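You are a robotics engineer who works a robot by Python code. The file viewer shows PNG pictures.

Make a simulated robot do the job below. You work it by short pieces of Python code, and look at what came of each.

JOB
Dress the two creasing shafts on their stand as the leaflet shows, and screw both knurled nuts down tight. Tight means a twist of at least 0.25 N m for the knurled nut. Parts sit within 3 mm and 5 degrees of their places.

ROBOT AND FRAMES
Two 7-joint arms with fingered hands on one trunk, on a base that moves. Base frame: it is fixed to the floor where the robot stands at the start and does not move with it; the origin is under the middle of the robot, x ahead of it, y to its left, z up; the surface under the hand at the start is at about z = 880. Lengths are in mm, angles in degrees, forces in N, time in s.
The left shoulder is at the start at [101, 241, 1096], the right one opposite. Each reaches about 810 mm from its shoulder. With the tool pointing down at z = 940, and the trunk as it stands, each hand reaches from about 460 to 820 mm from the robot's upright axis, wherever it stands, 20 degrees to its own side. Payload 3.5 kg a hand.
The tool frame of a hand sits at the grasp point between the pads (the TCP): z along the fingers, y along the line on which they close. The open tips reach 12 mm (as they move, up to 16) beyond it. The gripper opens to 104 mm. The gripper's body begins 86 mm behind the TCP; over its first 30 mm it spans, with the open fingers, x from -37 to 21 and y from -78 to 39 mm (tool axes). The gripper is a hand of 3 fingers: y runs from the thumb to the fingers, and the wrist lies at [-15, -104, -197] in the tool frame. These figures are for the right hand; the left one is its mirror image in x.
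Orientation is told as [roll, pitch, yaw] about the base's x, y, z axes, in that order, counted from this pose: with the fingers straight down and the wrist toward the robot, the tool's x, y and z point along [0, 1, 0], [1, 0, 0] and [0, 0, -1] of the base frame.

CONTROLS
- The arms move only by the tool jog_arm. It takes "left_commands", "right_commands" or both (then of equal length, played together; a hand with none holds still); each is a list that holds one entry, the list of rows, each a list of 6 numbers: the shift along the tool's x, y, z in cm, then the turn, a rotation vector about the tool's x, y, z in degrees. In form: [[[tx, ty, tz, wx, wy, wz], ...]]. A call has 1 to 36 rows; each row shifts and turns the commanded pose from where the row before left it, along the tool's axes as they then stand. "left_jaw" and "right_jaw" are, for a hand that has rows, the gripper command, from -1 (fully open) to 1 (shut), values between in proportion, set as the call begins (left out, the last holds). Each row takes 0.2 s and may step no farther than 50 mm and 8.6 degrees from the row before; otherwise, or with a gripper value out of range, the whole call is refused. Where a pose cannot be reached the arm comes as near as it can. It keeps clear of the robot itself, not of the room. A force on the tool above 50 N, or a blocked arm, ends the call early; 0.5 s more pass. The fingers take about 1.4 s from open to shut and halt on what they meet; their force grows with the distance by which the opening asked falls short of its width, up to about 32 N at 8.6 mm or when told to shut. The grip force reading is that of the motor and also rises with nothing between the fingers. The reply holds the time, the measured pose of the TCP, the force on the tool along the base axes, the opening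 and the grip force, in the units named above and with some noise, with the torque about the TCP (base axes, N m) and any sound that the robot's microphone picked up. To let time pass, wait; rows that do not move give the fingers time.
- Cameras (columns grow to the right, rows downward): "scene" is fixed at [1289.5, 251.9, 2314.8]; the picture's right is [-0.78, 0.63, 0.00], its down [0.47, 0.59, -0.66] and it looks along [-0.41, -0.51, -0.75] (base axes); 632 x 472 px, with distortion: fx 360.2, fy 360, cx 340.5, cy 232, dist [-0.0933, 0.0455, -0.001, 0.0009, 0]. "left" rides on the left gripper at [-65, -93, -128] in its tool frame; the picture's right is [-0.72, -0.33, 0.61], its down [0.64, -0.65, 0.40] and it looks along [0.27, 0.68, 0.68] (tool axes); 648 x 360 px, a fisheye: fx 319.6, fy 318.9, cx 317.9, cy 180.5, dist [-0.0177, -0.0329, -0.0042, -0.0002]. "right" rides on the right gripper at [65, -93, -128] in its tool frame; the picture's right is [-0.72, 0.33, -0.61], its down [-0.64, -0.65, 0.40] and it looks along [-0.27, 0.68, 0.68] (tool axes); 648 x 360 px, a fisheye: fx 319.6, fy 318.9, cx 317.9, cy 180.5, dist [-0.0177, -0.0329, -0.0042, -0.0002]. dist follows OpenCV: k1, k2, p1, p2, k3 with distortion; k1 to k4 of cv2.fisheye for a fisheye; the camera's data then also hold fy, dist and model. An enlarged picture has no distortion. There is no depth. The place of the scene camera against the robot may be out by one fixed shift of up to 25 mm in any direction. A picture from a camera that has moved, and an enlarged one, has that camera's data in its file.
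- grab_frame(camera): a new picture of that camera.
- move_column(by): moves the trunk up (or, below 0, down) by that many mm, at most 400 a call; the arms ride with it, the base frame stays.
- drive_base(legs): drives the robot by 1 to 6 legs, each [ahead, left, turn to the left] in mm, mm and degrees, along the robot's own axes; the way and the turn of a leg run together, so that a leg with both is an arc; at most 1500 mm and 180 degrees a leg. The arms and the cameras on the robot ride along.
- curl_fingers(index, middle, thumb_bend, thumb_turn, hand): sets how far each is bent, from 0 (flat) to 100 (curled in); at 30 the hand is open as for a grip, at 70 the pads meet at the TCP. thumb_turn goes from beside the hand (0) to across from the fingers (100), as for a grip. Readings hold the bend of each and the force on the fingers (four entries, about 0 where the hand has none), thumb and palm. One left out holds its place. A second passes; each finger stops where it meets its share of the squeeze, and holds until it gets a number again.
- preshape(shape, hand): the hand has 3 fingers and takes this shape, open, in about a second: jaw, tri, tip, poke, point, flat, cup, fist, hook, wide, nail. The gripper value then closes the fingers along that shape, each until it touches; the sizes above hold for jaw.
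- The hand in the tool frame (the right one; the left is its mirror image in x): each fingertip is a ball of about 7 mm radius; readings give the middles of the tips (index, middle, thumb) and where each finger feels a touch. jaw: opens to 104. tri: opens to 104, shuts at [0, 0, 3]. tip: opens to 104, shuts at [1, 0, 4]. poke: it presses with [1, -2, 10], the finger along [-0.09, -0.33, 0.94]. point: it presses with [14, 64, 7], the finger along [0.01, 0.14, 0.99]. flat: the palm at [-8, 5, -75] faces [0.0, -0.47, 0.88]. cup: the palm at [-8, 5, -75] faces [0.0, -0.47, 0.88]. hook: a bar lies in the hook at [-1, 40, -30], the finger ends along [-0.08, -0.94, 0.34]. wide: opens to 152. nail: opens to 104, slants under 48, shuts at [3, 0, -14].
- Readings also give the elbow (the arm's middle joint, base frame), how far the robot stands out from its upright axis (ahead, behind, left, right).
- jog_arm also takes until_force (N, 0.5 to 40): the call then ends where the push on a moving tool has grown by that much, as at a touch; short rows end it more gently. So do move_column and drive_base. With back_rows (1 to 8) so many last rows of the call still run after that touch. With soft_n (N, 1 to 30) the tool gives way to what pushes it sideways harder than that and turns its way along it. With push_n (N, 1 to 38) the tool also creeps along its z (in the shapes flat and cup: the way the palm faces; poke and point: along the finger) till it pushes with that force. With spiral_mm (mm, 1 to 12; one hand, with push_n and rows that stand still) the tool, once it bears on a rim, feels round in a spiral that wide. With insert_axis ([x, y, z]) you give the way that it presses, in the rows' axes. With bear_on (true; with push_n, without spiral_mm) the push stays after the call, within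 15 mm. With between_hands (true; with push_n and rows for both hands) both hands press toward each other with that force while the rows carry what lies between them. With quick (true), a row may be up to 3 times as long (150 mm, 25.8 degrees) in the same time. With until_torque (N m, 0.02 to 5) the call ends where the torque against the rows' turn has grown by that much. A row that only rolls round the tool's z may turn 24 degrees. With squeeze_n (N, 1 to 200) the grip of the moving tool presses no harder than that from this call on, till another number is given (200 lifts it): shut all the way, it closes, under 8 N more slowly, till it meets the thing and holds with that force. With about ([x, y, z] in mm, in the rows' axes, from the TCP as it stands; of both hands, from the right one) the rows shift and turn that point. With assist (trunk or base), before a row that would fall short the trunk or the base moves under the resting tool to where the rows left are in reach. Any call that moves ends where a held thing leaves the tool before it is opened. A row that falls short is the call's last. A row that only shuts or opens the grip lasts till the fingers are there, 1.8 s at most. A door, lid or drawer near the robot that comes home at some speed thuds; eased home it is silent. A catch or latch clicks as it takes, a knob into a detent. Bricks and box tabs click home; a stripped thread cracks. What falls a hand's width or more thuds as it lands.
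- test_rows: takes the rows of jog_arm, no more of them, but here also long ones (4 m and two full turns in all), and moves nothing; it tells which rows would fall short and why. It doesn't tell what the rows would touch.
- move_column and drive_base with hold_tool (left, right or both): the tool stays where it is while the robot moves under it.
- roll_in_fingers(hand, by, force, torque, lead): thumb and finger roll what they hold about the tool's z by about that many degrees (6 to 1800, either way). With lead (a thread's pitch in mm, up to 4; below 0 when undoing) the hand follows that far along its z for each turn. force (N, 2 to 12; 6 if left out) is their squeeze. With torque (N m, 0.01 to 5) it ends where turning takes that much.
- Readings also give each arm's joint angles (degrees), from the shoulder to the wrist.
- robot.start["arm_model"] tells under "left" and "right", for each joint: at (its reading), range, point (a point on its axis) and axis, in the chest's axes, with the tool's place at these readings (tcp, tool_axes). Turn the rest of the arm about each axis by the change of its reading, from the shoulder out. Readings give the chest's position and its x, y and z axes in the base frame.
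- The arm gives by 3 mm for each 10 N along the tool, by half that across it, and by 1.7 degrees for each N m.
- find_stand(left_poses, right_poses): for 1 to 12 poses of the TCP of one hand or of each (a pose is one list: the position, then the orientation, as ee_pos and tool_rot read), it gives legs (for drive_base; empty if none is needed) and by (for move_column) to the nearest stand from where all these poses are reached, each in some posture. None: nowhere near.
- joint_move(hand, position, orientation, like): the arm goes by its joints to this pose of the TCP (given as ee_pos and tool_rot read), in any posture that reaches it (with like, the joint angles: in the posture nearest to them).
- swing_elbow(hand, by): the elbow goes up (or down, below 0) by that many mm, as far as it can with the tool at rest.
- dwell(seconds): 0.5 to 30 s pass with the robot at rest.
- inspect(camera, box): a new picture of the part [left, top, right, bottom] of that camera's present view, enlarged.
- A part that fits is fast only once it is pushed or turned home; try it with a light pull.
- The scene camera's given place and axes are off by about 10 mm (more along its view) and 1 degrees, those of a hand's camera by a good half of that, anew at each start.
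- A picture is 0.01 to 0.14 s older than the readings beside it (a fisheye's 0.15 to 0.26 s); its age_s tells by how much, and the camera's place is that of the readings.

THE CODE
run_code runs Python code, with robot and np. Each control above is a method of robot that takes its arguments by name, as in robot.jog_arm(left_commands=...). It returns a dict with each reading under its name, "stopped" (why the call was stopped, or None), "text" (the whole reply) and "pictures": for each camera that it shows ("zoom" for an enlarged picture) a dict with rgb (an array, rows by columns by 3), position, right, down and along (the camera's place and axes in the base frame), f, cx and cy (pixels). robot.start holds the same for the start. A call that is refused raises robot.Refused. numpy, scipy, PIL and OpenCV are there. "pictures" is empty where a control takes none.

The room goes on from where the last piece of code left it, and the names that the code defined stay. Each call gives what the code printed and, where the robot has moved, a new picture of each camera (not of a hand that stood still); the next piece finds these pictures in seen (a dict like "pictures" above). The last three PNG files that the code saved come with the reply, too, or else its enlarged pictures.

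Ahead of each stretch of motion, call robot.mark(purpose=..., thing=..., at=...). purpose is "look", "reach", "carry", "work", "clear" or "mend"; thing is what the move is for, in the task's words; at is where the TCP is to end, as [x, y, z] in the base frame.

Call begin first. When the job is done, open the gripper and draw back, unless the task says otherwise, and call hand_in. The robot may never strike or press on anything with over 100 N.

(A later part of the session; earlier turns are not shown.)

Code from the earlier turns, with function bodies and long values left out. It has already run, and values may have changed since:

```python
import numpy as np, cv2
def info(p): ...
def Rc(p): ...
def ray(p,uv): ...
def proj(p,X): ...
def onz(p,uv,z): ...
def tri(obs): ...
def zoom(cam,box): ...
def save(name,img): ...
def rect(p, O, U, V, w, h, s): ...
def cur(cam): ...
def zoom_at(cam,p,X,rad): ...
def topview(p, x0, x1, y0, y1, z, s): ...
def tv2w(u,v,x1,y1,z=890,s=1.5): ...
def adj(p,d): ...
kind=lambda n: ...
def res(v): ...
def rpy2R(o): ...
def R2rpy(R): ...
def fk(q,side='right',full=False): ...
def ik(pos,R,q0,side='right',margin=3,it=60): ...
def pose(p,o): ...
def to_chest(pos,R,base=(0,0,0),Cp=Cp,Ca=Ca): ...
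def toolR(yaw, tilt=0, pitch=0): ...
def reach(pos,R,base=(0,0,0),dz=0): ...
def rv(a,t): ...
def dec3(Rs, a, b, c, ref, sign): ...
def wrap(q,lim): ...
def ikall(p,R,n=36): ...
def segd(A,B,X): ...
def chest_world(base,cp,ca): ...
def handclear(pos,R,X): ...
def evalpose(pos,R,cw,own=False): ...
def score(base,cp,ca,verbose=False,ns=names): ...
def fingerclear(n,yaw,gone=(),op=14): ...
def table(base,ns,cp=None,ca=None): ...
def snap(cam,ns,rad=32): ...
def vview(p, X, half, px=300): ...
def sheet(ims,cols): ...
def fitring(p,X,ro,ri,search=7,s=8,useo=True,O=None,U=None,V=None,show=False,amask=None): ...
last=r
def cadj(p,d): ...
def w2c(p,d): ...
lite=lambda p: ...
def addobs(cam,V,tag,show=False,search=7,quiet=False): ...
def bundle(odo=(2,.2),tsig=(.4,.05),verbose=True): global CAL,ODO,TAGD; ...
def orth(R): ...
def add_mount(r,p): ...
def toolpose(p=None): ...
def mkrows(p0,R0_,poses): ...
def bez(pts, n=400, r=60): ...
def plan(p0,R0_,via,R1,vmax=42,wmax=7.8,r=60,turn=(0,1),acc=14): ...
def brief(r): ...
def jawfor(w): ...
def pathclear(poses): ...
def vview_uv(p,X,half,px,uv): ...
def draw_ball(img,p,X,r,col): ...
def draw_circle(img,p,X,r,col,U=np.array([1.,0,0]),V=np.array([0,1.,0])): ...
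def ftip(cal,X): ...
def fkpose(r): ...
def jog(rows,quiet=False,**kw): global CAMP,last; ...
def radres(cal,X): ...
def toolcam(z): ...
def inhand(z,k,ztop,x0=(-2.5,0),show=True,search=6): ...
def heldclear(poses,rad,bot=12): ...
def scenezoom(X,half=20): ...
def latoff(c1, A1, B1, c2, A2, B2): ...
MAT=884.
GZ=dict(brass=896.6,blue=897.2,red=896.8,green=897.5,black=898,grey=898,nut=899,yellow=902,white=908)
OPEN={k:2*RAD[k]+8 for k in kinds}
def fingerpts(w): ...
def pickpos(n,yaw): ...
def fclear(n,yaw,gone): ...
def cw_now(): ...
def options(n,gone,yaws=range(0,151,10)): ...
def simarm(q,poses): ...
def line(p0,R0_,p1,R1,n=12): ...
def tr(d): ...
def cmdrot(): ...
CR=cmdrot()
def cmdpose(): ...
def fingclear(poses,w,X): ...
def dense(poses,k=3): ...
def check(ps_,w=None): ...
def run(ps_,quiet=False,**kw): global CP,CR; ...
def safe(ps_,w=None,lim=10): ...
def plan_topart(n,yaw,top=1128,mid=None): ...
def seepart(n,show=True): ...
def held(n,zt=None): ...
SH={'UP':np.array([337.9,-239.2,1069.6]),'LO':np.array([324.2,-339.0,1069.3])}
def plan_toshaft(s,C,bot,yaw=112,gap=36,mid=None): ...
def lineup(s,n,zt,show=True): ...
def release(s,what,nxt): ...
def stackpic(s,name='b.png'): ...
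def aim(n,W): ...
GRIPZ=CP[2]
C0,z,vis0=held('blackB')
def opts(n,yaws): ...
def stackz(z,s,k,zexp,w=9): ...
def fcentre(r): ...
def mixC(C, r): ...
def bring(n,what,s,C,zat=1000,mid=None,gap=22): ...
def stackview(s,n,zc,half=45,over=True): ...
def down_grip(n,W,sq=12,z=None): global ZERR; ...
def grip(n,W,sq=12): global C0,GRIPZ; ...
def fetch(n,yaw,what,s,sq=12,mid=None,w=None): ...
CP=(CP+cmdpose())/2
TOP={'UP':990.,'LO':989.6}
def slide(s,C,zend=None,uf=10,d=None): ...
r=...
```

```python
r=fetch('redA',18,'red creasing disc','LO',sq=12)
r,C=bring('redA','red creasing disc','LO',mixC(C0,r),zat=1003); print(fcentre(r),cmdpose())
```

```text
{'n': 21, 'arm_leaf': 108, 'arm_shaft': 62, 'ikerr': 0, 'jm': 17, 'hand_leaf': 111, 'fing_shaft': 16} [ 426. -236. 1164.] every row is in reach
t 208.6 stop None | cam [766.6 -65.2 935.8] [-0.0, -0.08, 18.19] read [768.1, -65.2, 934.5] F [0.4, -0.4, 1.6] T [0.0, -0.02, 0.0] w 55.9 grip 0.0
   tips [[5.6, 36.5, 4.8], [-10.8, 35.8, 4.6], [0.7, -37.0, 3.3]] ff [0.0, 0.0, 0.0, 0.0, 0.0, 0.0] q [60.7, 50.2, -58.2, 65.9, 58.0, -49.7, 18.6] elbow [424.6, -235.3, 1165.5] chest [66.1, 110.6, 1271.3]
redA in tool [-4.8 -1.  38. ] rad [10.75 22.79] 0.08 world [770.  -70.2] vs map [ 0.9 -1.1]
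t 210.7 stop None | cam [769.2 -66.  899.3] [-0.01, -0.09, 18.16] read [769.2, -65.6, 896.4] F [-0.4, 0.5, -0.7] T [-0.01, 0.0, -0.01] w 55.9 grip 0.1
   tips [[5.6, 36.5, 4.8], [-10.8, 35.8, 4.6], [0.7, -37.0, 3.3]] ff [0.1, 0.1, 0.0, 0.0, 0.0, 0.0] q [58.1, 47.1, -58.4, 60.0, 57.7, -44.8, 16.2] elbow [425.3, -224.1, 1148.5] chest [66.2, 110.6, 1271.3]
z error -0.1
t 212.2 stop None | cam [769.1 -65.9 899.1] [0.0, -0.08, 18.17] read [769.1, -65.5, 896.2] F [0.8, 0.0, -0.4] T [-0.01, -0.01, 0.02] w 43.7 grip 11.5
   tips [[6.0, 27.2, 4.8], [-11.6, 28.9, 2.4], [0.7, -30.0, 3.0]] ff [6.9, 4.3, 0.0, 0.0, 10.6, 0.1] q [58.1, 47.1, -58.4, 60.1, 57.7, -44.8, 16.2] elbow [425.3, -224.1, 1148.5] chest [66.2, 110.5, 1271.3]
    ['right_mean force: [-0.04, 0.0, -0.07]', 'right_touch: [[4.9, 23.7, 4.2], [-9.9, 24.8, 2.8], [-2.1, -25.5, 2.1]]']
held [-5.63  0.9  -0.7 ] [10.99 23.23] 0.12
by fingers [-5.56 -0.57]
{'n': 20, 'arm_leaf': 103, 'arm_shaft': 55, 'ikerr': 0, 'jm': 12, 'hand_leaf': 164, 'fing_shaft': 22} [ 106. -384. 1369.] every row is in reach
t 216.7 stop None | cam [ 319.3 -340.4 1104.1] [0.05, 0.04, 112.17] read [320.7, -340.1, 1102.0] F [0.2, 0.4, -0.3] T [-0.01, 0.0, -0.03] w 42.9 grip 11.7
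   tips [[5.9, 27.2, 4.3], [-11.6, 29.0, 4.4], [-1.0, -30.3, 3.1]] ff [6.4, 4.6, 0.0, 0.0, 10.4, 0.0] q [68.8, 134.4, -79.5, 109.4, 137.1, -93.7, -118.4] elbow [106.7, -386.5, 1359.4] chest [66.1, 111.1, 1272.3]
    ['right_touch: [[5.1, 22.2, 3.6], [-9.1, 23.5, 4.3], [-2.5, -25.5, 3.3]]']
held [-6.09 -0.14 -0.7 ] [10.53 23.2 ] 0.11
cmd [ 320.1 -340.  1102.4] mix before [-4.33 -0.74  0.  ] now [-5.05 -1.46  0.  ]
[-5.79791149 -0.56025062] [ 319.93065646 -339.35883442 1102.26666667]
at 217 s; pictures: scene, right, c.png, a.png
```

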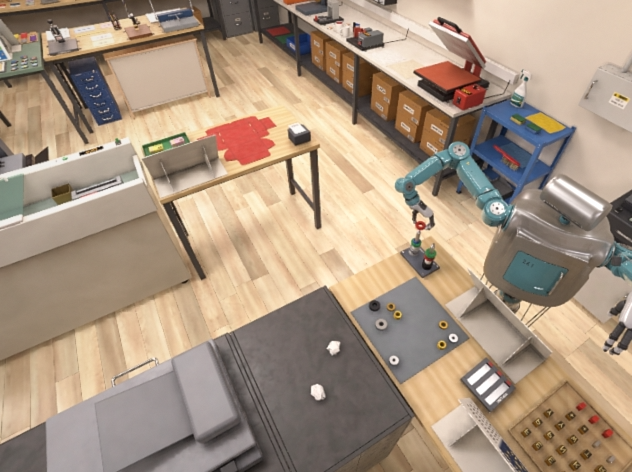

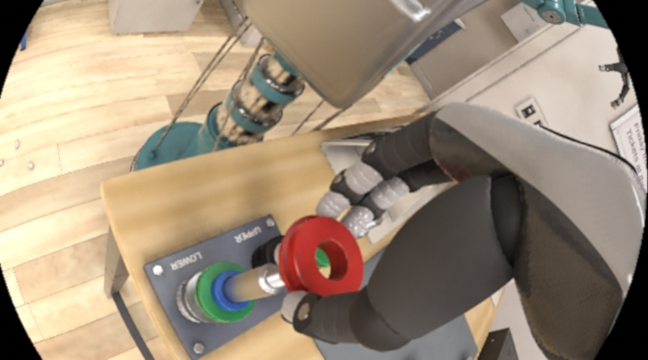

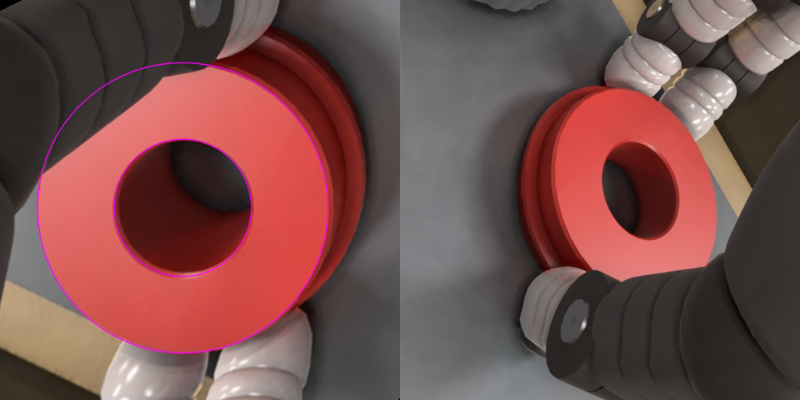

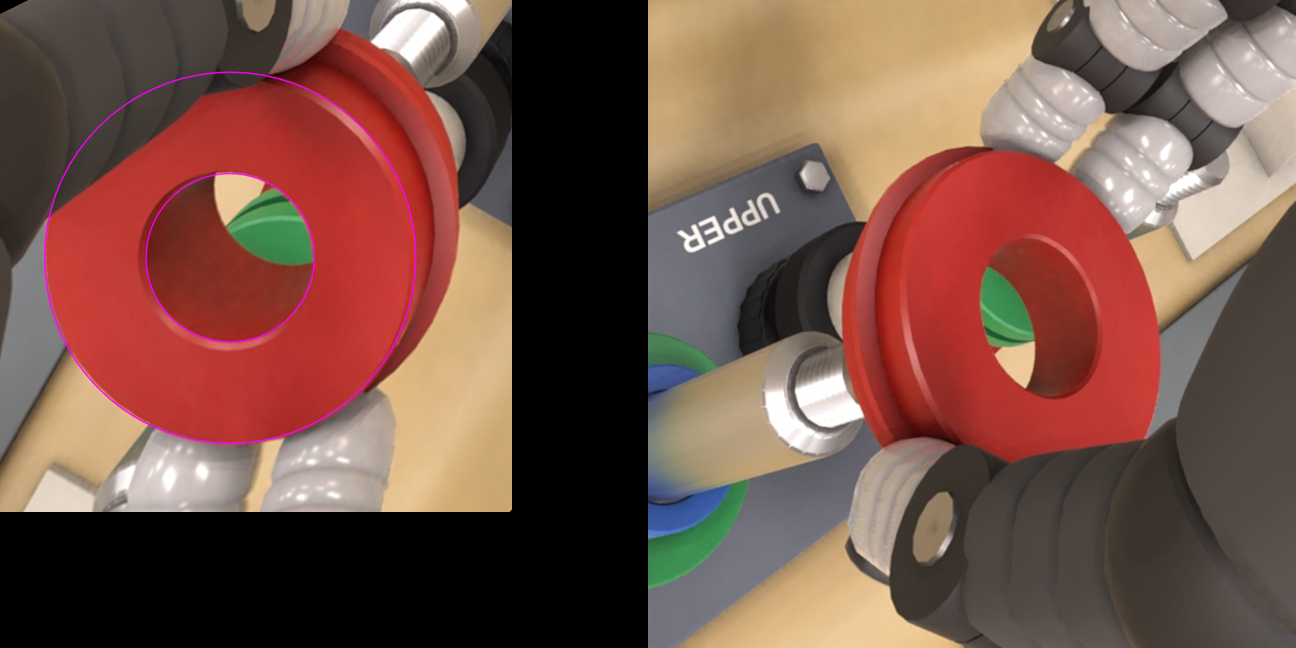

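```python
r=slide('LO',np.array([-4.7,-1.0]))
if r['ok']:
    r=release('LO','red creasing disc on the LOWER shaft',55); z=stackpic('LO'); print('red top',stackz(z,'LO','red',1006,4)); TOP['LO']+=14
    opts('yellowA',[30,40,50,130,140]); opts('yellowB',[60,75,90,105])
```

```text
t 221.6 stop None | cam [ 318.3 -339.7 1004.9] [-0.03, 0.14, 112.02] read [318.7, -339.6, 1004.3] F [-0.7, -0.9, 4.4] T [0.0, 0.02, 0.05] w 42.0 grip 12.1
   tips [[6.2, 26.4, 2.7], [-11.3, 28.2, 3.7], [0.4, -29.3, 2.7]] ff [6.7, 5.0, 0.0, 0.1, 11.5, 0.1] q [71.9, 128.1, -97.4, 108.0, 130.4, -80.1, -124.6] elbow [126.6, -396.8, 1333.0] chest [65.7, 111.4, 1272.4]
    ['right_touch: [[5.2, 21.9, 3.2], [-10.6, 23.3, 3.8], [-1.7, -25.1, 2.5]]']
cmd [ 319.7 -339.9 1002.9] seat 1002.9 rows 23
t 223.8 stop None | cam [ 318.2 -339.7 1005.2] [0.07, 0.12, 112.03] read [318.7, -339.6, 1004.7] F [0.4, 0.3, 0.1] T [0.01, 0.0, -0.02] w 54.7 grip 0.0
   tips [[6.4, 34.7, 4.5], [-10.7, 34.7, 4.5], [0.0, -36.5, 2.4]] ff [0.0, 0.1, 0.1, 0.0, 0.1, 0.1] q [71.9, 128.1, -97.3, 108.0, 130.4, -80.2, -124.5] elbow [126.6, -396.8, 1333.0] chest [66.0, 111.2, 1272.4]
    ['right_mean force: [0.03, -0.08, 0.47]']
red top 1005.6000000000008
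yellowA 30 f 16 rows 20 leaf 132 shaft 53 err 0 q [22.0, 75.0, -38.0, 98.0, 63.0, -37.0, 15.0] [ 327. -352. 1186.]
yellowA 40 f 11 rows 19 leaf 146 shaft 68 err 0 q [34.0, 77.0, -51.0, 94.0, 80.0, -33.0, -6.0] [ 336. -351. 1201.]
yellowA 50 f 7 rows 19 leaf 162 shaft 74 err 0 q [42.0, 76.0, -59.0, 89.0, 97.0, -35.0, -29.0] [ 343. -347. 1204.]
yellowA 130 f 10 rows 18 leaf 95 shaft 77 err 0 q [65.0, 46.0, -61.0, 33.0, 103.0, -99.0, -125.0] [ 438. -213. 1170.]
yellowA 140 f 14 rows 18 leaf 75 shaft 90 err 0 q [69.0, 40.0, -62.0, 22.0, 97.0, -104.0, -138.0] [ 451. -180. 1175.]
yellowB 60 f 28 rows 21 leaf 35 shaft 15 err 0 q [46.0, 51.0, -56.0, 100.0, 59.0, -51.0, 3.0] [ 393. -254. 1125.]
yellowB 75 f 35 rows 21 leaf 57 shaft 29 err 0 q [51.0, 51.0, -60.0, 93.0, 77.0, -50.0, -22.0] [ 403. -249. 1136.]
yellowB 90 f 27 rows 21 leaf 66 shaft 38 err 0 q [54.0, 48.0, -61.0, 85.0, 90.0, -56.0, -46.0] [ 413. -234. 1139.]
yellowB 105 f 20 rows 21 leaf 64 shaft 50 err 0 q [57.0, 44.0, -62.0, 77.0, 98.0, -66.0, -65.0] [ 424. -212. 1139.]
at 224 s; pictures: scene, right, b.png
```

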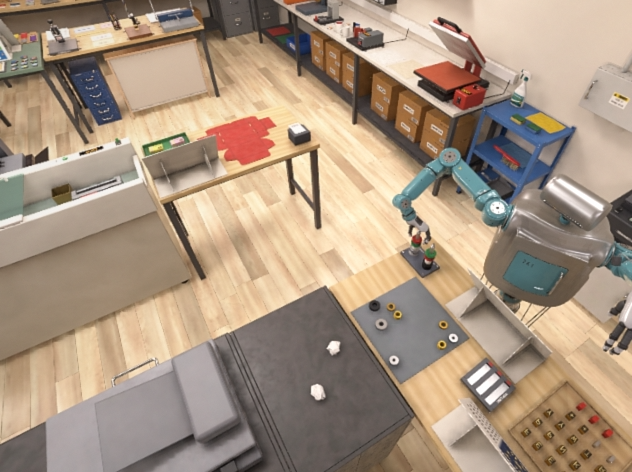

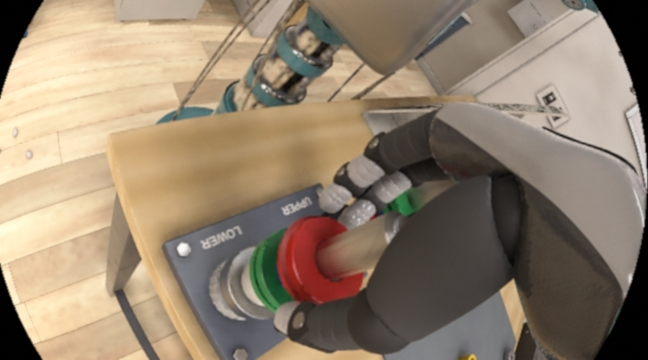

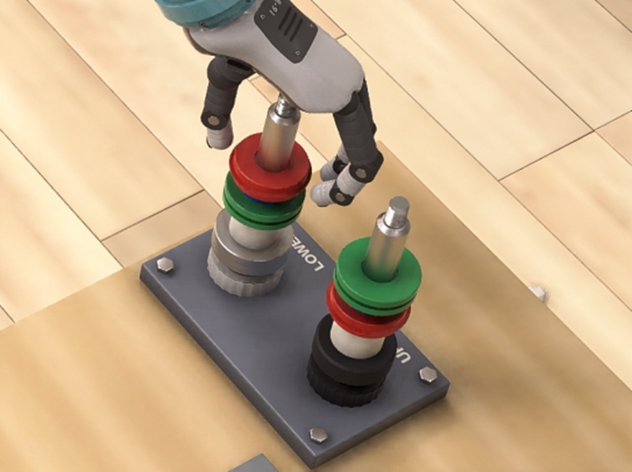

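```python
def down_grip(n,W,sq=12,z=None):
    global ZERR
    k=kind(n); g=np.r_[W[:2]-(CR@[-2.8,-.3,0])[:2],GZ[k] if z is None else z]; D=CP[2]-g[2]
    st=[5]*int((D-6)//5); rest=D-sum(st); st+=[rest*.45,rest*.35,rest*.2]; zz=CP[2]-np.cumsum(st)
    ps_=[(np.r_[CP[:2]+(g[:2]-CP[:2])*min(1,(i+1)/4),z_],CR) for i,z_ in enumerate(zz)]
    r=run(ps_,until_force=4,**(dict(right_jaw=jawfor(OPEN[k])) if last['right_width']>OPEN[k]+5 else {}))
    if r['stopped'] and CP[2]>g[2]+3: raise RuntimeError('touched early')
    ZERR=(r['right_ee_pos'][2]+toolpose(CAMP)[0][2]-1.2)/2-CP[2]; dz=-ZERR if (ZERR>1.2 and not r['stopped']) else 0
    print('z error',round(ZERR,1))
    r=run([(CP+[0,0,dz],CR)]*2,right_jaw=1,squeeze_n=sq)
    ZERR=-dz
    return r
GZ['yellow']=900.5
r=fetch('yellowB',108,'yellow spacer','UP',sq=12,w=last['right_width'])
r,C=bring('yellowB','yellow spacer','UP',mixC(C0,r),zat=1020); print(fcentre(r),cmdpose())
```

```text
{'n': 19, 'arm_leaf': 94, 'arm_shaft': 63, 'ikerr': 0, 'jm': 13, 'hand_leaf': 63, 'fing_shaft': 14} [ 431. -215. 1155.] every row is in reach
t 228.1 stop None | cam [582.6  75.9 940.3] [0.06, -0.19, 108.51] read [583.5, 74.9, 939.4] F [0.1, -0.2, -0.2] T [0.02, 0.0, -0.03] w 54.7 grip 0.1
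   tips [[6.4, 34.7, 4.5], [-10.7, 34.7, 4.5], [-0.1, -35.3, 3.6]] ff [0.1, 0.0, 0.1, 0.0, 0.0, 0.1] q [61.5, 45.6, -62.7, 78.9, 100.7, -69.9, -65.0] elbow [432.1, -218.0, 1157.6] chest [66.0, 111.2, 1272.3]
yellowB in tool [-5.9 -2.  38. ] rad [10.75 16.57] 0.04 world [590.3  74.9] vs map [4.4 0.3]
t 230.5 stop None | cam [582.9  74.7 900.6] [0.05, -0.18, 108.37] read [584.8, 74.6, 899.8] F [-0.3, 0.0, 0.7] T [-0.02, 0.0, 0.0] w 39.5 grip 0.1
   tips [[6.6, 27.3, 4.4], [-10.8, 26.8, 4.2], [-0.5, -27.8, 2.8]] ff [0.0, 0.0, 0.0, 0.0, 0.0, 0.0] q [58.1, 43.1, -62.8, 74.1, 99.8, -67.4, -69.6] elbow [427.9, -206.8, 1141.3] chest [66.0, 111.2, 1272.3]
z error -0.9
t 231.9 stop None | cam [582.8  74.7 900.7] [0.04, -0.18, 108.38] read [584.7, 74.6, 899.9] F [0.2, 1.0, -0.5] T [0.0, 0.02, 0.02] w 26.9 grip 8.7
   tips [[5.7, 16.6, 4.4], [-11.1, 19.6, 3.6], [0.0, -22.4, 2.1]] ff [3.8, 1.9, 0.0, 0.0, 5.5, 0.0] q [58.1, 43.1, -62.8, 74.1, 99.8, -67.4, -69.6] elbow [427.9, -206.8, 1141.3] chest [65.9, 111.2, 1272.3]
    ['right_mean force: [0.23, -0.05, 0.08]', 'right_touch: [[4.1, 12.2, 3.9], [-8.5, 14.6, 3.4], [0.5, -15.9, 2.8]]']
held [-4.94  0.01 -3.5 ] [10.65 16.38] 0.07
by fingers [-6.21 -1.58]
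{'n': 16, 'arm_leaf': 88, 'arm_shaft': 57, 'ikerr': 0, 'jm': 15, 'hand_leaf': 38, 'fing_shaft': 20} [ 120. -388. 1366.] every row is in reach
t 235.5 stop None | cam [ 332.8 -241.  1105.8] [0.16, -0.29, 111.98] read [333.8, -239.6, 1105.4] F [0.0, 0.4, -0.4] T [-0.01, -0.01, -0.05] w 24.8 grip 11.6
   tips [[5.7, 16.6, 4.4], [-11.9, 19.1, 3.4], [0.6, -20.2, 2.4]] ff [6.8, 3.9, 0.1, 0.1, 10.6, 0.0] q [67.5, 131.5, -72.4, 126.5, 139.9, -82.2, -100.9] elbow [117.3, -389.2, 1359.2] chest [65.2, 110.4, 1271.3]
    ['right_touch: [[4.3, 12.5, 4.6], [-9.4, 14.9, 2.7], [0.3, -15.7, 3.1]]']
held [-5.57  0.1  -3.5 ] [10.68 16.36] 0.07
cmd [ 334.2 -239.9 1105.9] mix before [-3.8  -1.43  0.  ] now [-4.58 -1.15  0.  ]
[-5.71664749 -0.57119831] [ 333.97198769 -239.78501909 1105.4       ]
at 236 s; pictures: scene, right, c.png, a.png
```

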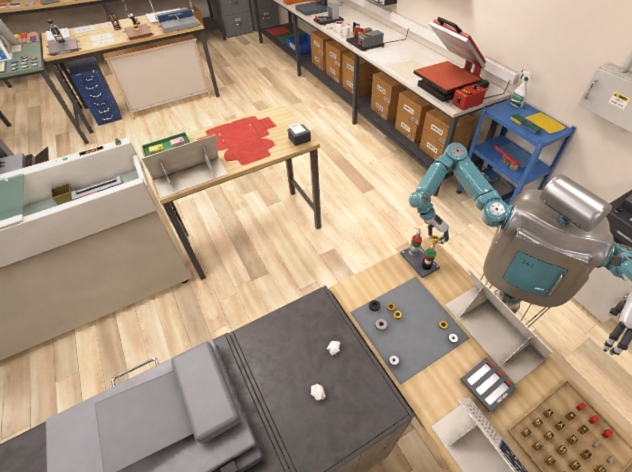

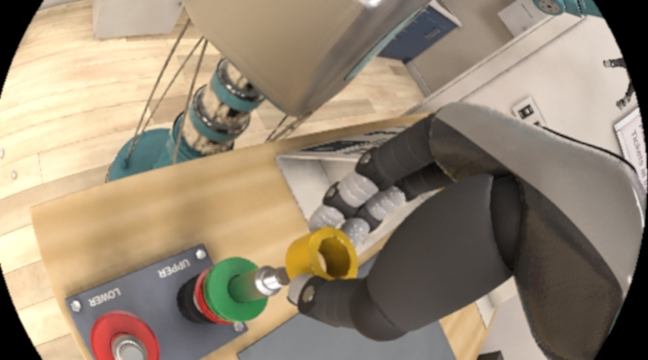

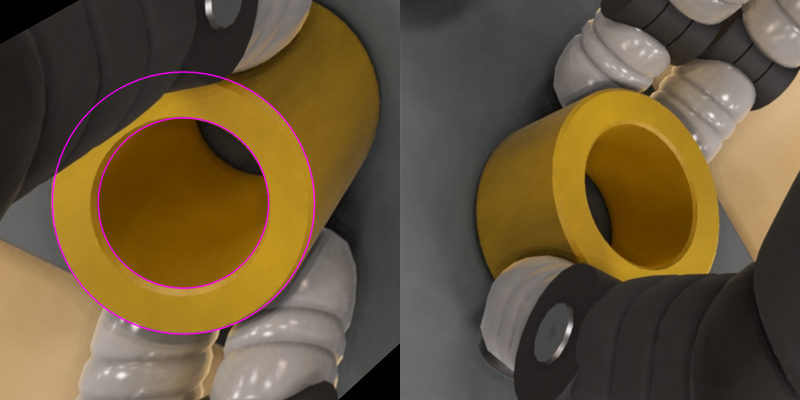

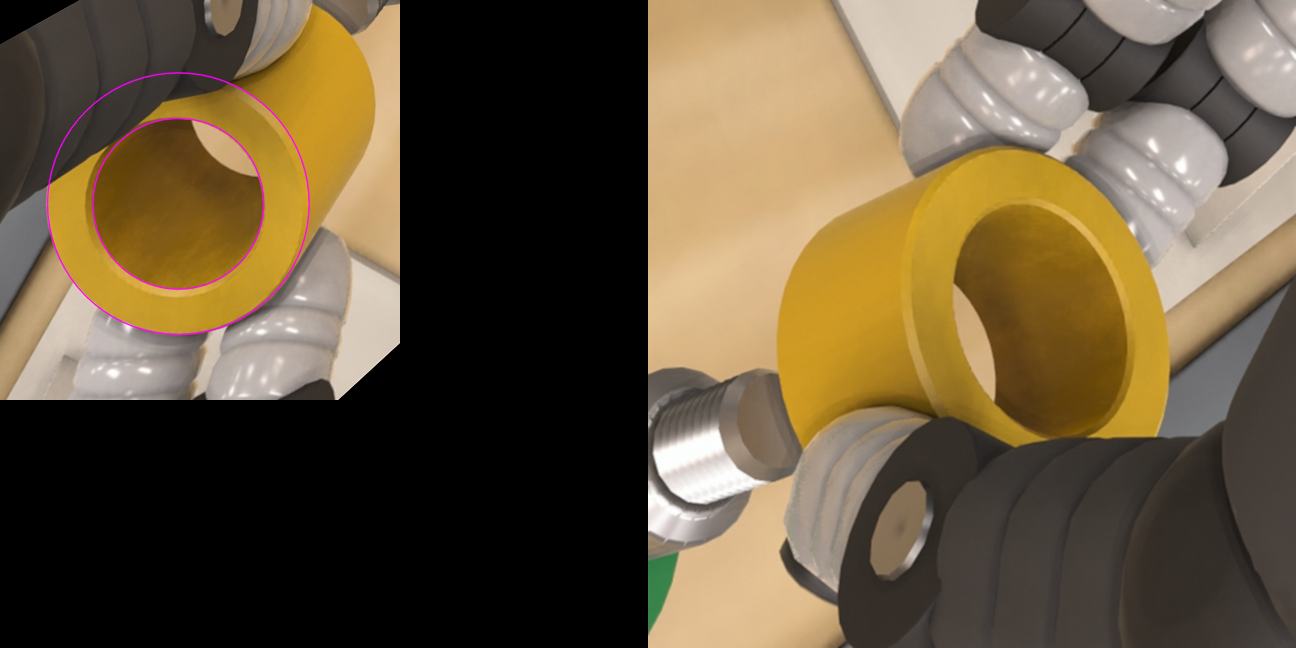

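```python
r=slide('UP',np.array([-4.4,-1.0]))
if r['ok']:
    r=release('UP','yellow spacer on the UPPER shaft',OPEN['yellow']+2); z=stackpic('UP'); print('yellow top',stackz(z,'UP','yellow',1026,4)); TOP['UP']+=20
    opts('yellowA',[30,40,50,130,135])
```

```text
t 240.0 stop None | cam [ 331.5 -241.7 1022.1] [0.17, -0.09, 111.93] read [333.1, -240.7, 1020.4] F [2.4, -1.1, 4.0] T [-0.01, -0.06, 0.01] w 24.1 grip 12.3
   tips [[5.9, 16.0, 3.2], [-10.9, 18.7, 3.3], [0.6, -20.2, 2.4]] ff [6.0, 4.4, 0.1, 0.0, 11.2, 0.0] q [66.5, 126.0, -88.2, 126.1, 131.1, -69.2, -106.8] elbow [145.8, -397.1, 1344.4] chest [65.0, 110.5, 1271.4]
    ['right_touch: [[2.4, 12.5, 4.2], [-8.4, 13.3, 2.9], [-1.3, -16.9, 3.5]]']
cmd [ 333.8 -240.5 1020.5] seat 1020.5 rows 21
t 241.9 stop None | cam [ 331.5 -241.7 1022.1] [0.24, -0.13, 111.94] read [333.1, -240.7, 1020.4] F [0.5, 0.3, -0.4] T [-0.03, 0.01, 0.02] w 41.7 grip 0.0
   tips [[6.2, 27.2, 3.9], [-10.6, 27.6, 3.7], [-0.8, -29.2, 2.4]] ff [0.0, 0.0, 0.1, 0.0, 0.1, 0.0] q [66.5, 125.9, -88.2, 126.0, 131.2, -69.3, -106.8] elbow [144.9, -396.5, 1340.8] chest [65.1, 110.4, 1271.3]
    ['right_mean force: [0.07, -0.41, 0.44]']
yellow top 1026.400000000001
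yellowA 30 f 16 rows 20 leaf 117 shaft 61 err 0 q [29.0, 76.0, -47.0, 98.0, 63.0, -35.0, 17.0] [ 332. -352. 1194.]
yellowA 40 f 11 rows 19 leaf 117 shaft 69 err 0 q [36.0, 77.0, -54.0, 94.0, 80.0, -33.0, -5.0] [ 337. -351. 1201.]
yellowA 50 f 6 rows 18 leaf 117 shaft 72 err 0 q [41.0, 76.0, -58.0, 89.0, 96.0, -35.0, -28.0] [ 343. -347. 1201.]
yellowA 130 f 9 rows 17 leaf 93 shaft 75 err 0 q [65.0, 45.0, -58.0, 32.0, 101.0, -99.0, -126.0] [ 438. -211. 1167.]
yellowA 135 f 12 rows 17 leaf 84 shaft 82 err 0 q [67.0, 42.0, -59.0, 27.0, 98.0, -102.0, -132.0] [ 444. -195. 1170.]
at 242 s; pictures: scene, right, b.png
```

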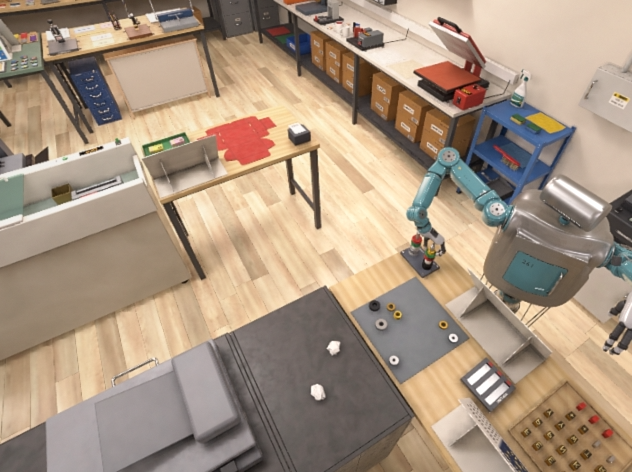

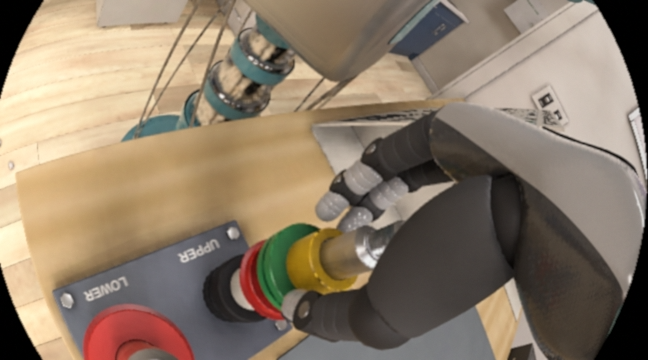

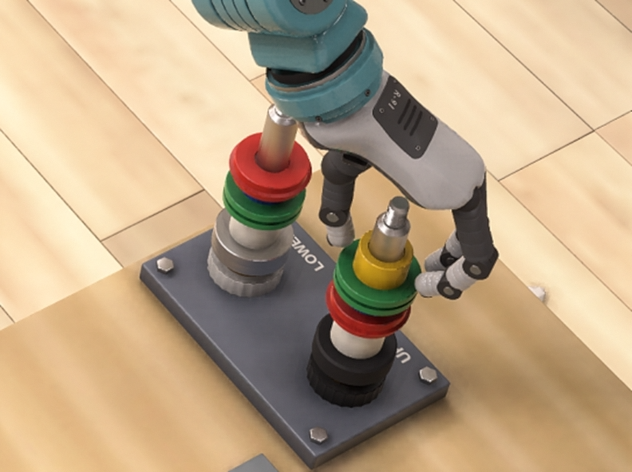

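```python
SH['UP'][:2]+=[.5,-.2]
r=fetch('yellowA',36,'yellow spacer','LO',sq=12)
r,C=bring('yellowA','yellow spacer','LO',mixC(C0,r),zat=1020); print(fcentre(r),cmdpose())
```

```text
{'n': 17, 'arm_leaf': 181, 'arm_shaft': 86, 'ikerr': 0, 'jm': 16, 'hand_leaf': 117, 'fing_shaft': 7} [ 331. -359. 1219.] every row is in reach
t 245.7 stop None | cam [ 629.6 -141.2  942.5] [-0.12, 0.04, 36.19] read [628.9, -139.8, 940.4] F [0.5, 0.0, 0.0] T [-0.01, 0.02, -0.05] w 42.1 grip 0.1
   tips [[6.2, 27.2, 3.9], [-10.6, 27.6, 3.7], [1.0, -29.3, 4.0]] ff [0.0, 0.1, 0.0, 0.0, 0.0, 0.0] q [37.9, 81.2, -51.6, 100.1, 76.1, -37.0, 4.9] elbow [328.3, -358.2, 1220.4] chest [65.1, 110.5, 1271.3]
yellowA in tool [-2.7 -1.9 38. ] rad [10.44 16.03] 0.05 world [ 631.2 -142.5] vs map [-0.3  0.1]
t 248.0 stop None | cam [ 630.5 -139.4  900. ] [-0.09, 0.12, 36.22] read [629.9, -139.0, 900.6] F [-0.7, 0.3, 0.4] T [0.0, -0.01, -0.02] w 42.1 grip 0.1
   tips [[6.2, 27.2, 3.9], [-10.6, 27.6, 3.7], [1.0, -29.3, 4.0]] ff [0.1, 0.1, 0.0, 0.0, 0.1, 0.0] q [35.0, 77.4, -53.3, 95.8, 73.3, -32.6, 4.2] elbow [337.8, -351.3, 1201.7] chest [65.1, 110.4, 1271.3]
z error -0.8
t 249.6 stop None | cam [ 630.4 -139.1  900.3] [-0.08, 0.09, 36.25] read [629.7, -138.8, 901.0] F [0.2, -0.4, -0.1] T [0.02, 0.0, 0.01] w 22.6 grip 9.3
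   tips [[5.9, 16.9, 4.9], [-10.8, 19.9, 3.7], [0.1, -21.1, 2.3]] ff [6.5, 2.0, 0.0, 0.0, 8.7, 0.0] q [35.0, 77.5, -53.3, 95.9, 73.3, -32.6, 4.2] elbow [337.8, -351.3, 1201.7] chest [64.9, 110.5, 1271.3]
    ['right_mean force: [-0.07, 0.15, 0.33]', 'right_touch: [[3.3, 13.0, 4.9], [-7.7, 15.0, 3.7], [0.0, -15.7, 3.3]]']
held [-5.15  0.02 -3.5 ] [10.74 16.44] 0.07
by fingers [-5.89 -0.74]
{'n': 17, 'arm_leaf': 179, 'arm_shaft': 74, 'ikerr': 0, 'jm': 12, 'hand_leaf': 147, 'fing_shaft': 19} [ 107. -382. 1374.] every row is in reach
t 253.4 stop None | cam [ 315.6 -342.5 1105.8] [-0.06, -0.0, 112.02] read [317.7, -340.4, 1105.1] F [-0.1, 0.5, 0.9] T [-0.01, 0.03, -0.01] w 21.4 grip 12.3
   tips [[7.5, 16.2, 5.5], [-10.8, 18.9, 2.2], [0.1, -21.1, 2.3]] ff [9.2, 3.2, 0.0, 0.1, 11.9, 0.1] q [65.2, 135.5, -78.6, 109.1, 139.2, -92.5, -121.0] elbow [104.7, -381.7, 1370.2] chest [65.2, 110.3, 1271.2]
    ['right_touch: [[5.3, 13.0, 4.0], [-8.3, 15.2, 2.7], [-0.2, -15.7, 2.7]]']
held [-5.07 -0.15 -3.5 ] [10.87 16.54] 0.17
cmd [ 320.  -339.7 1105.6] mix before [-4.25 -1.12  0.  ] now [-4.23 -1.22  0.  ]
[-4.3619134 -0.8307464] [ 319.7486537  -339.46618633 1105.        ]
at 253 s; pictures: scene, right, c.png, a.png
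```

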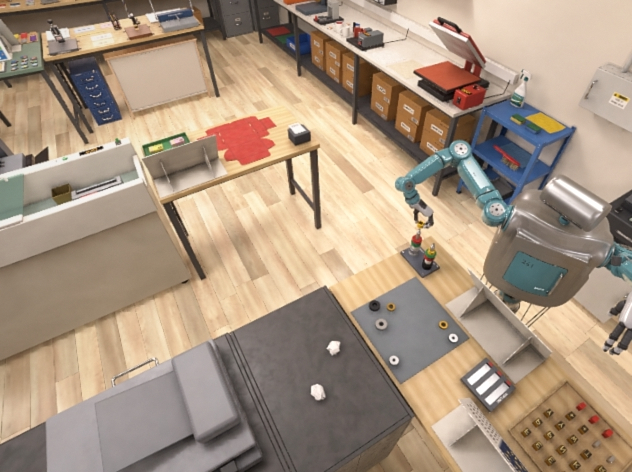

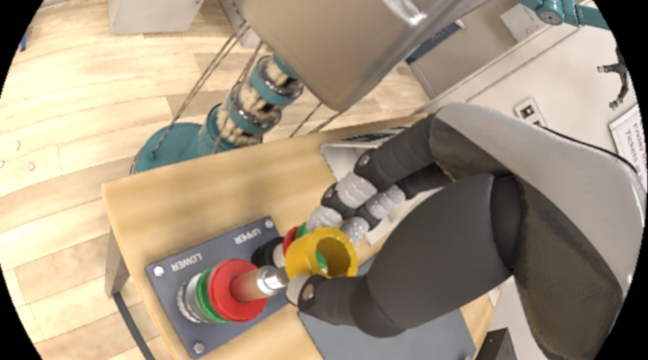

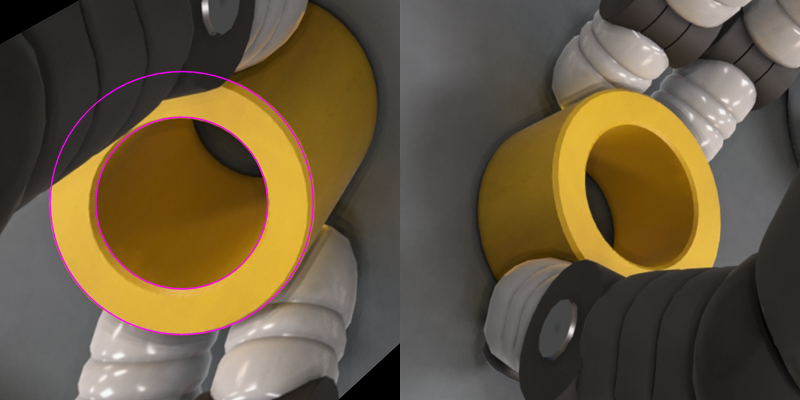

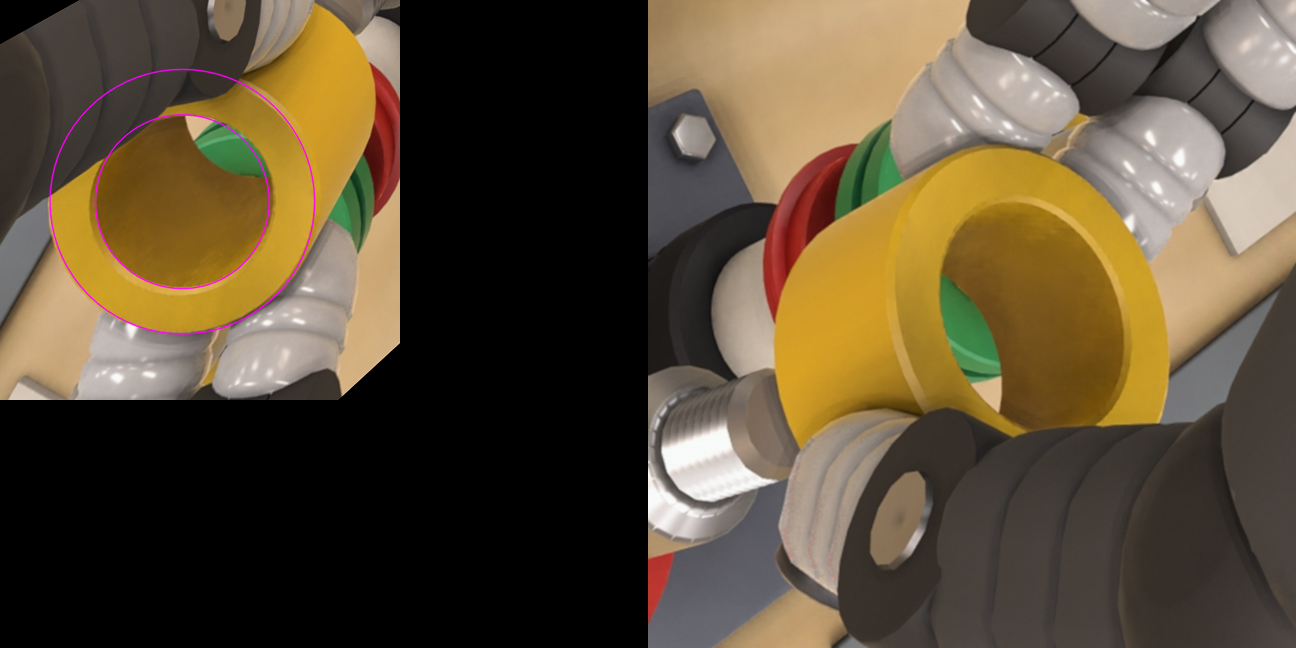

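```python
r=slide('LO',np.array([-4.2,-1.1]))
if r['ok']:
    r=release('LO','yellow spacer on the LOWER shaft',OPEN['black']); z=stackpic('LO'); print('yellow top',stackz(z,'LO','yellow',1026,4)); TOP['LO']+=20
    opts('blackA',[40,50,60,70]); opts('greyA',[40,50,60,70])
```

```text
t 257.5 stop None | cam [ 317.8 -338.9 1022.2] [-0.01, 0.01, 111.97] read [318.9, -339.4, 1021.3] F [0.2, -0.5, 4.8] T [0.01, -0.01, -0.02] w 21.6 grip 12.5
   tips [[6.9, 16.1, 3.8], [-10.8, 18.9, 2.2], [0.1, -21.1, 2.3]] ff [9.1, 3.2, 0.0, 0.1, 12.4, 0.1] q [67.9, 129.5, -93.1, 108.8, 133.2, -80.8, -125.0] elbow [124.6, -395.1, 1342.7] chest [64.9, 110.8, 1271.3]
    ['right_touch: [[4.6, 12.1, 4.0], [-7.8, 15.3, 3.0], [-0.7, -15.5, 2.4]]']
cmd [ 320.1 -339.7 1020.1] seat 1020.1 rows 19
t 259.4 stop None | cam [ 317.9 -339.  1022.2] [-0.03, -0.0, 112.0] read [319.0, -339.4, 1021.3] F [-0.4, -0.3, -0.6] T [0.03, -0.01, 0.0] w 57.1 grip 0.0
   tips [[7.5, 36.2, 4.5], [-10.8, 36.0, 3.0], [-0.3, -37.6, 2.1]] ff [0.0, 0.0, 0.0, 0.0, 0.0, 0.1] q [67.9, 129.6, -93.0, 108.9, 133.2, -80.8, -125.0] elbow [124.6, -395.1, 1342.7] chest [65.1, 110.5, 1271.2]
    ['right_mean force: [-0.02, -0.12, 0.5]']
yellow top 1025.6000000000008
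blackA 40 f 19 rows 19 leaf 173 shaft 68 err 0 q [41.0, 75.0, -55.0, 68.0, 112.0, -39.0, -45.0] [ 347. -342. 1197.]
blackA 50 f 16 rows 18 leaf 167 shaft 66 err 0 q [46.0, 72.0, -58.0, 60.0, 119.0, -47.0, -62.0] [ 358. -332. 1191.]
blackA 60 f 16 rows 18 leaf 158 shaft 65 err 0 q [49.0, 68.0, -58.0, 51.0, 122.0, -57.0, -75.0] [ 372. -316. 1183.]
blackA 70 f 16 rows 18 leaf 145 shaft 62 err 0 q [54.0, 62.0, -57.0, 40.0, 120.0, -68.0, -88.0] [ 391. -293. 1176.]
greyA 40 f 28 rows 20 leaf 145 shaft 49 err 0 q [48.0, 61.0, -51.0, 65.0, 90.0, -44.0, -29.0] [ 383. -295. 1162.]
greyA 50 f 23 rows 19 leaf 138 shaft 49 err 0 q [51.0, 59.0, -52.0, 57.0, 100.0, -50.0, -48.0] [ 393. -284. 1162.]
greyA 60 f 20 rows 19 leaf 127 shaft 51 err 0 q [55.0, 55.0, -53.0, 48.0, 106.0, -58.0, -64.0] [ 406. -266. 1161.]
greyA 70 f 19 rows 19 leaf 110 shaft 61 err 0 q [60.0, 50.0, -53.0, 35.0, 107.0, -67.0, -80.0] [ 424. -238. 1164.]
at 259 s; pictures: scene, right, b.png
```

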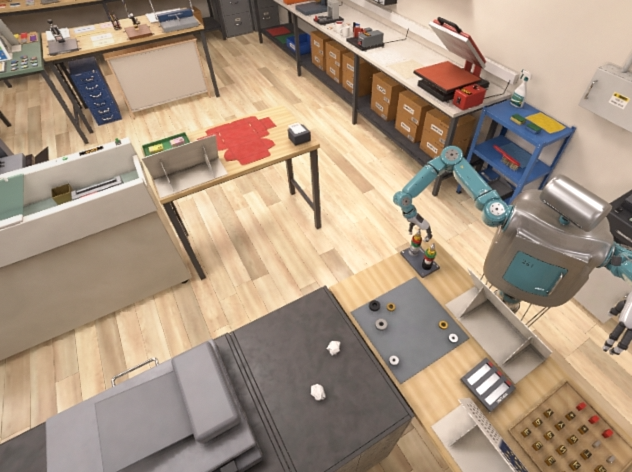

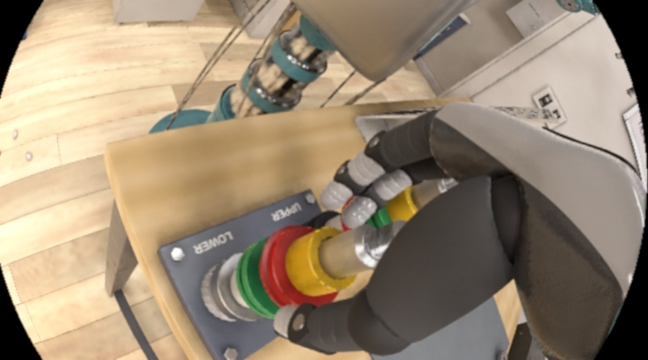

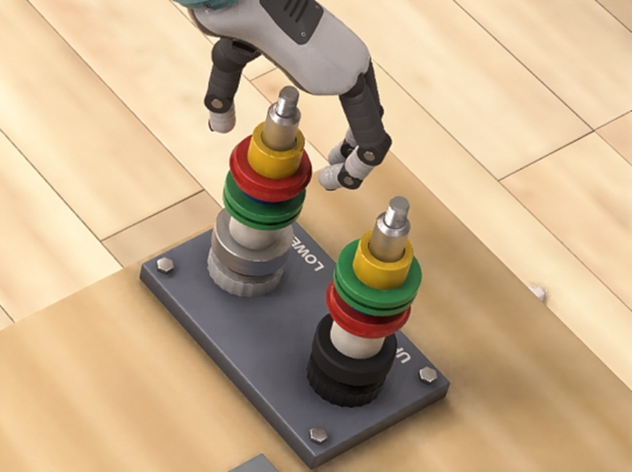

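```python
r=fetch('blackA',60,'black disc','UP',sq=14)
r,C=bring('blackA','black disc','UP',mixC(C0,r),zat=1038); print(fcentre(r),cmdpose())
```

```text
{'n': 16, 'arm_leaf': 167, 'arm_shaft': 79, 'ikerr': 0, 'jm': 12, 'hand_leaf': 214, 'fing_shaft': 15} [ 365. -329. 1203.] every row is in reach
t 263.1 stop None | cam [ 674.1 -237.1  939. ] [0.15, -0.21, 60.1] read [674.3, -237.0, 938.2] F [0.7, -0.4, 0.5] T [0.02, -0.02, -0.01] w 57.2 grip 0.1
   tips [[7.5, 36.2, 4.5], [-10.8, 36.0, 3.0], [-0.3, -37.6, 2.1]] ff [0.1, 0.0, 0.1, 0.0, 0.1, 0.0] q [51.4, 72.6, -56.9, 58.9, 119.8, -58.5, -69.2] elbow [363.2, -329.4, 1203.5] chest [65.0, 110.4, 1271.2]
blackA in tool [-5.5 -3.1 38. ] rad [10.73 25.21] 0.17 world [ 679.4 -245.4] vs map [ 1.9 -2.8]
t 265.5 stop None | cam [ 674.9 -242.   898.6] [0.1, -0.2, 60.04] read [674.2, -241.9, 897.0] F [-0.4, -0.9, 0.7] T [0.01, 0.0, -0.01] w 57.2 grip 0.1
   tips [[7.5, 36.2, 4.5], [-10.8, 36.0, 3.0], [-0.3, -37.6, 2.1]] ff [0.0, 0.0, 0.0, 0.0, 0.0, 0.0] q [48.1, 68.1, -55.9, 51.8, 121.4, -57.4, -75.3] elbow [371.5, -318.5, 1181.5] chest [65.1, 110.5, 1271.2]
z error -0.8
t 266.8 stop None | cam [ 674.9 -242.   898.3] [0.09, -0.17, 60.04] read [674.2, -241.9, 896.8] F [0.6, -0.4, 0.7] T [0.01, -0.02, 0.02] w 42.5 grip 14.0
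   tips [[6.0, 27.2, 3.8], [-11.7, 29.0, 4.0], [0.0, -30.2, 3.0]] ff [9.4, 4.0, 0.0, 0.1, 13.2, 0.0] q [48.1, 68.1, -55.9, 51.8, 121.4, -57.4, -75.3] elbow [371.5, -318.5, 1181.5] chest [65.1, 110.4, 1271.1]
    ['right_mean force: [-0.11, 0.16, -0.09]', 'right_touch: [[5.4, 23.8, 4.2], [-8.9, 23.0, 3.7], [-0.1, -24.3, 2.6]]']
held [-2.99 -0.13 -2.  ] [10.77 24.78] 0.1
by fingers [-5.77 -0.58]
{'n': 15, 'arm_leaf': 161, 'arm_shaft': 67, 'ikerr': 0, 'jm': 14, 'hand_leaf': 143, 'fing_shaft': 23} [ 126. -384. 1381.] every row is in reach
t 270.4 stop None | cam [ 332.  -240.8 1105.3] [-0.15, -0.08, 112.22] read [334.2, -240.4, 1103.6] F [-0.5, 0.4, -0.2] T [0.0, 0.0, 0.03] w 41.8 grip 14.0
   tips [[6.0, 27.2, 3.8], [-10.7, 27.4, 3.8], [0.0, -30.2, 3.0]] ff [9.1, 5.1, 0.0, 0.0, 13.6, 0.0] q [63.7, 132.6, -71.1, 126.7, 141.4, -80.2, -103.5] elbow [119.4, -384.0, 1371.5] chest [66.6, 111.5, 1269.7]
    ['right_touch: [[5.1, 23.9, 5.0], [-9.1, 23.4, 4.5], [0.9, -25.7, 2.3]]']
held [-3.23 -0.25 -2.  ] [10.65 24.73] 0.11
cmd [ 336.1 -240.7 1103.4] mix before [-2.83 -0.34  0.  ] now [-2.93 -0.64  0.  ]
[-2.68778991 -0.9054575 ] [ 335.0281424  -240.42328254 1102.86666667]
at 270 s; pictures: scene, right, c.png, a.png
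```

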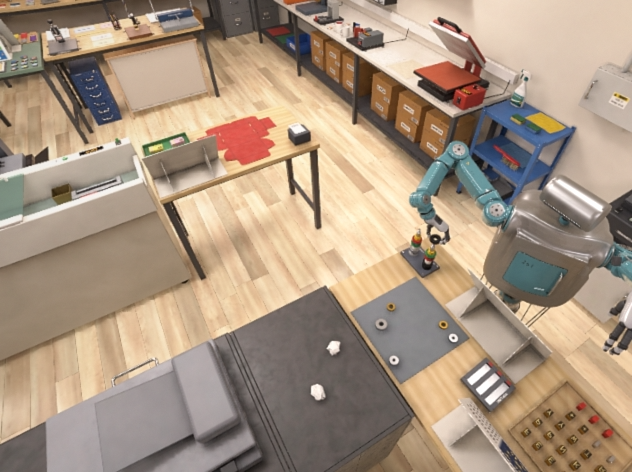

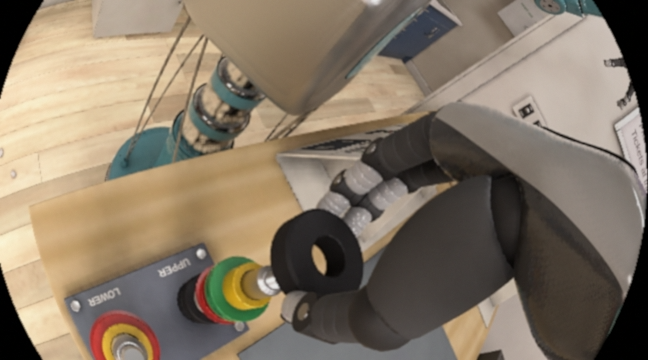

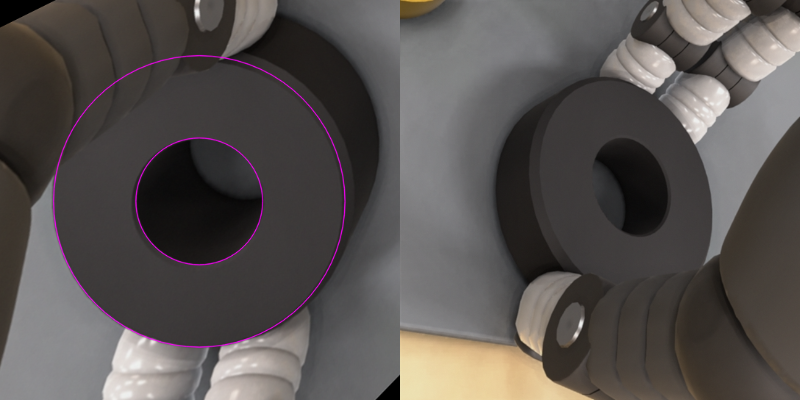

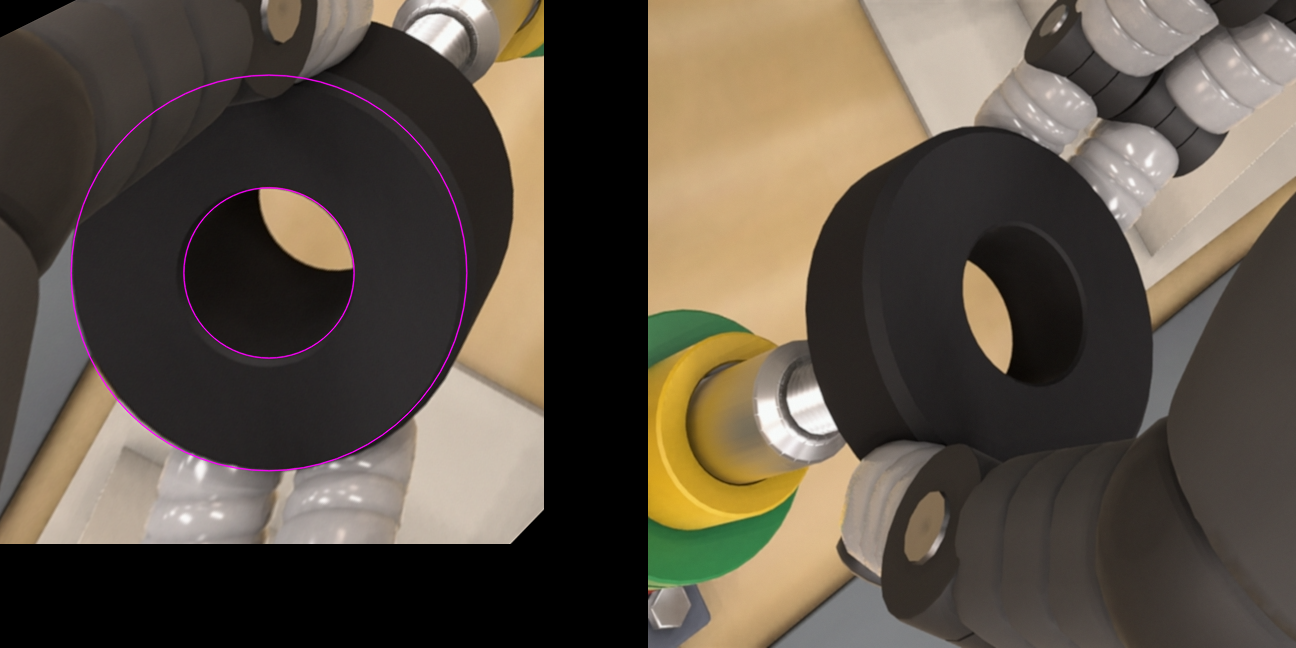

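```python
CP[:2]=(CP[:2]+cmdpose()[:2])/2
r=slide('UP',np.array([-2.9,-.7]))
if r['ok']:
    r=release('UP','black disc on the UPPER shaft',OPEN['grey']); z=stackpic('UP'); print('black top',stackz(z,'UP','black',1042,4)); TOP['UP']+=16
    opts('greyA',[55,62,70])
```

```text
t 274.0 stop None | cam [ 333.8 -241.2 1040.1] [0.01, -0.12, 112.12] read [334.7, -240.7, 1039.2] F [1.0, -1.0, 0.8] T [0.0, 0.02, 0.0] w 39.9 grip 14.4
   tips [[6.0, 27.2, 3.8], [-10.7, 27.4, 3.8], [0.0, -30.2, 3.0]] ff [8.8, 4.6, 0.0, 0.0, 13.4, 0.1] q [63.1, 127.6, -82.8, 126.4, 134.5, -70.5, -107.5] elbow [143.8, -392.6, 1356.2] chest [66.6, 111.6, 1269.7]
    ['right_touch: [[5.5, 23.2, 3.7], [-10.0, 22.0, 3.6], [-0.6, -25.4, 3.2]]']
cmd [ 335.8 -240.4 1038. ] seat 1038.0 rows 17
t 275.2 stop None | cam [ 335.3 -240.9 1038.9] [-0.04, -0.07, 112.21] read [335.6, -240.7, 1037.8] F [0.4, -0.7, 0.1] T [-0.01, 0.02, 0.02] w 58.1 grip 0.1
   tips [[5.8, 36.9, 4.7], [-11.1, 35.8, 4.1], [0.0, -38.0, 2.9]] ff [0.0, 0.0, 0.1, 0.1, 0.0, 0.0] q [63.0, 127.4, -83.0, 126.2, 134.5, -70.4, -107.6] elbow [145.5, -392.5, 1354.7] chest [66.6, 111.5, 1269.7]
    ['right_mean force: [0.06, 0.03, 0.61]']
black top 1042.200000000001
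greyA 55 f 42 rows 18 leaf 126 shaft 45 err 0 q [51.0, 57.0, -49.0, 54.0, 101.0, -54.0, -56.0] [ 398. -276. 1157.]
greyA 62 f 46 rows 18 leaf 123 shaft 48 err 0 q [54.0, 54.0, -49.0, 47.0, 104.0, -60.0, -67.0] [ 408. -262. 1157.]
greyA 70 f 51 rows 18 leaf 109 shaft 57 err 0 q [59.0, 50.0, -49.0, 36.0, 105.0, -68.0, -79.0] [ 423. -239. 1160.]
at 275 s; pictures: scene, right, b.png
```

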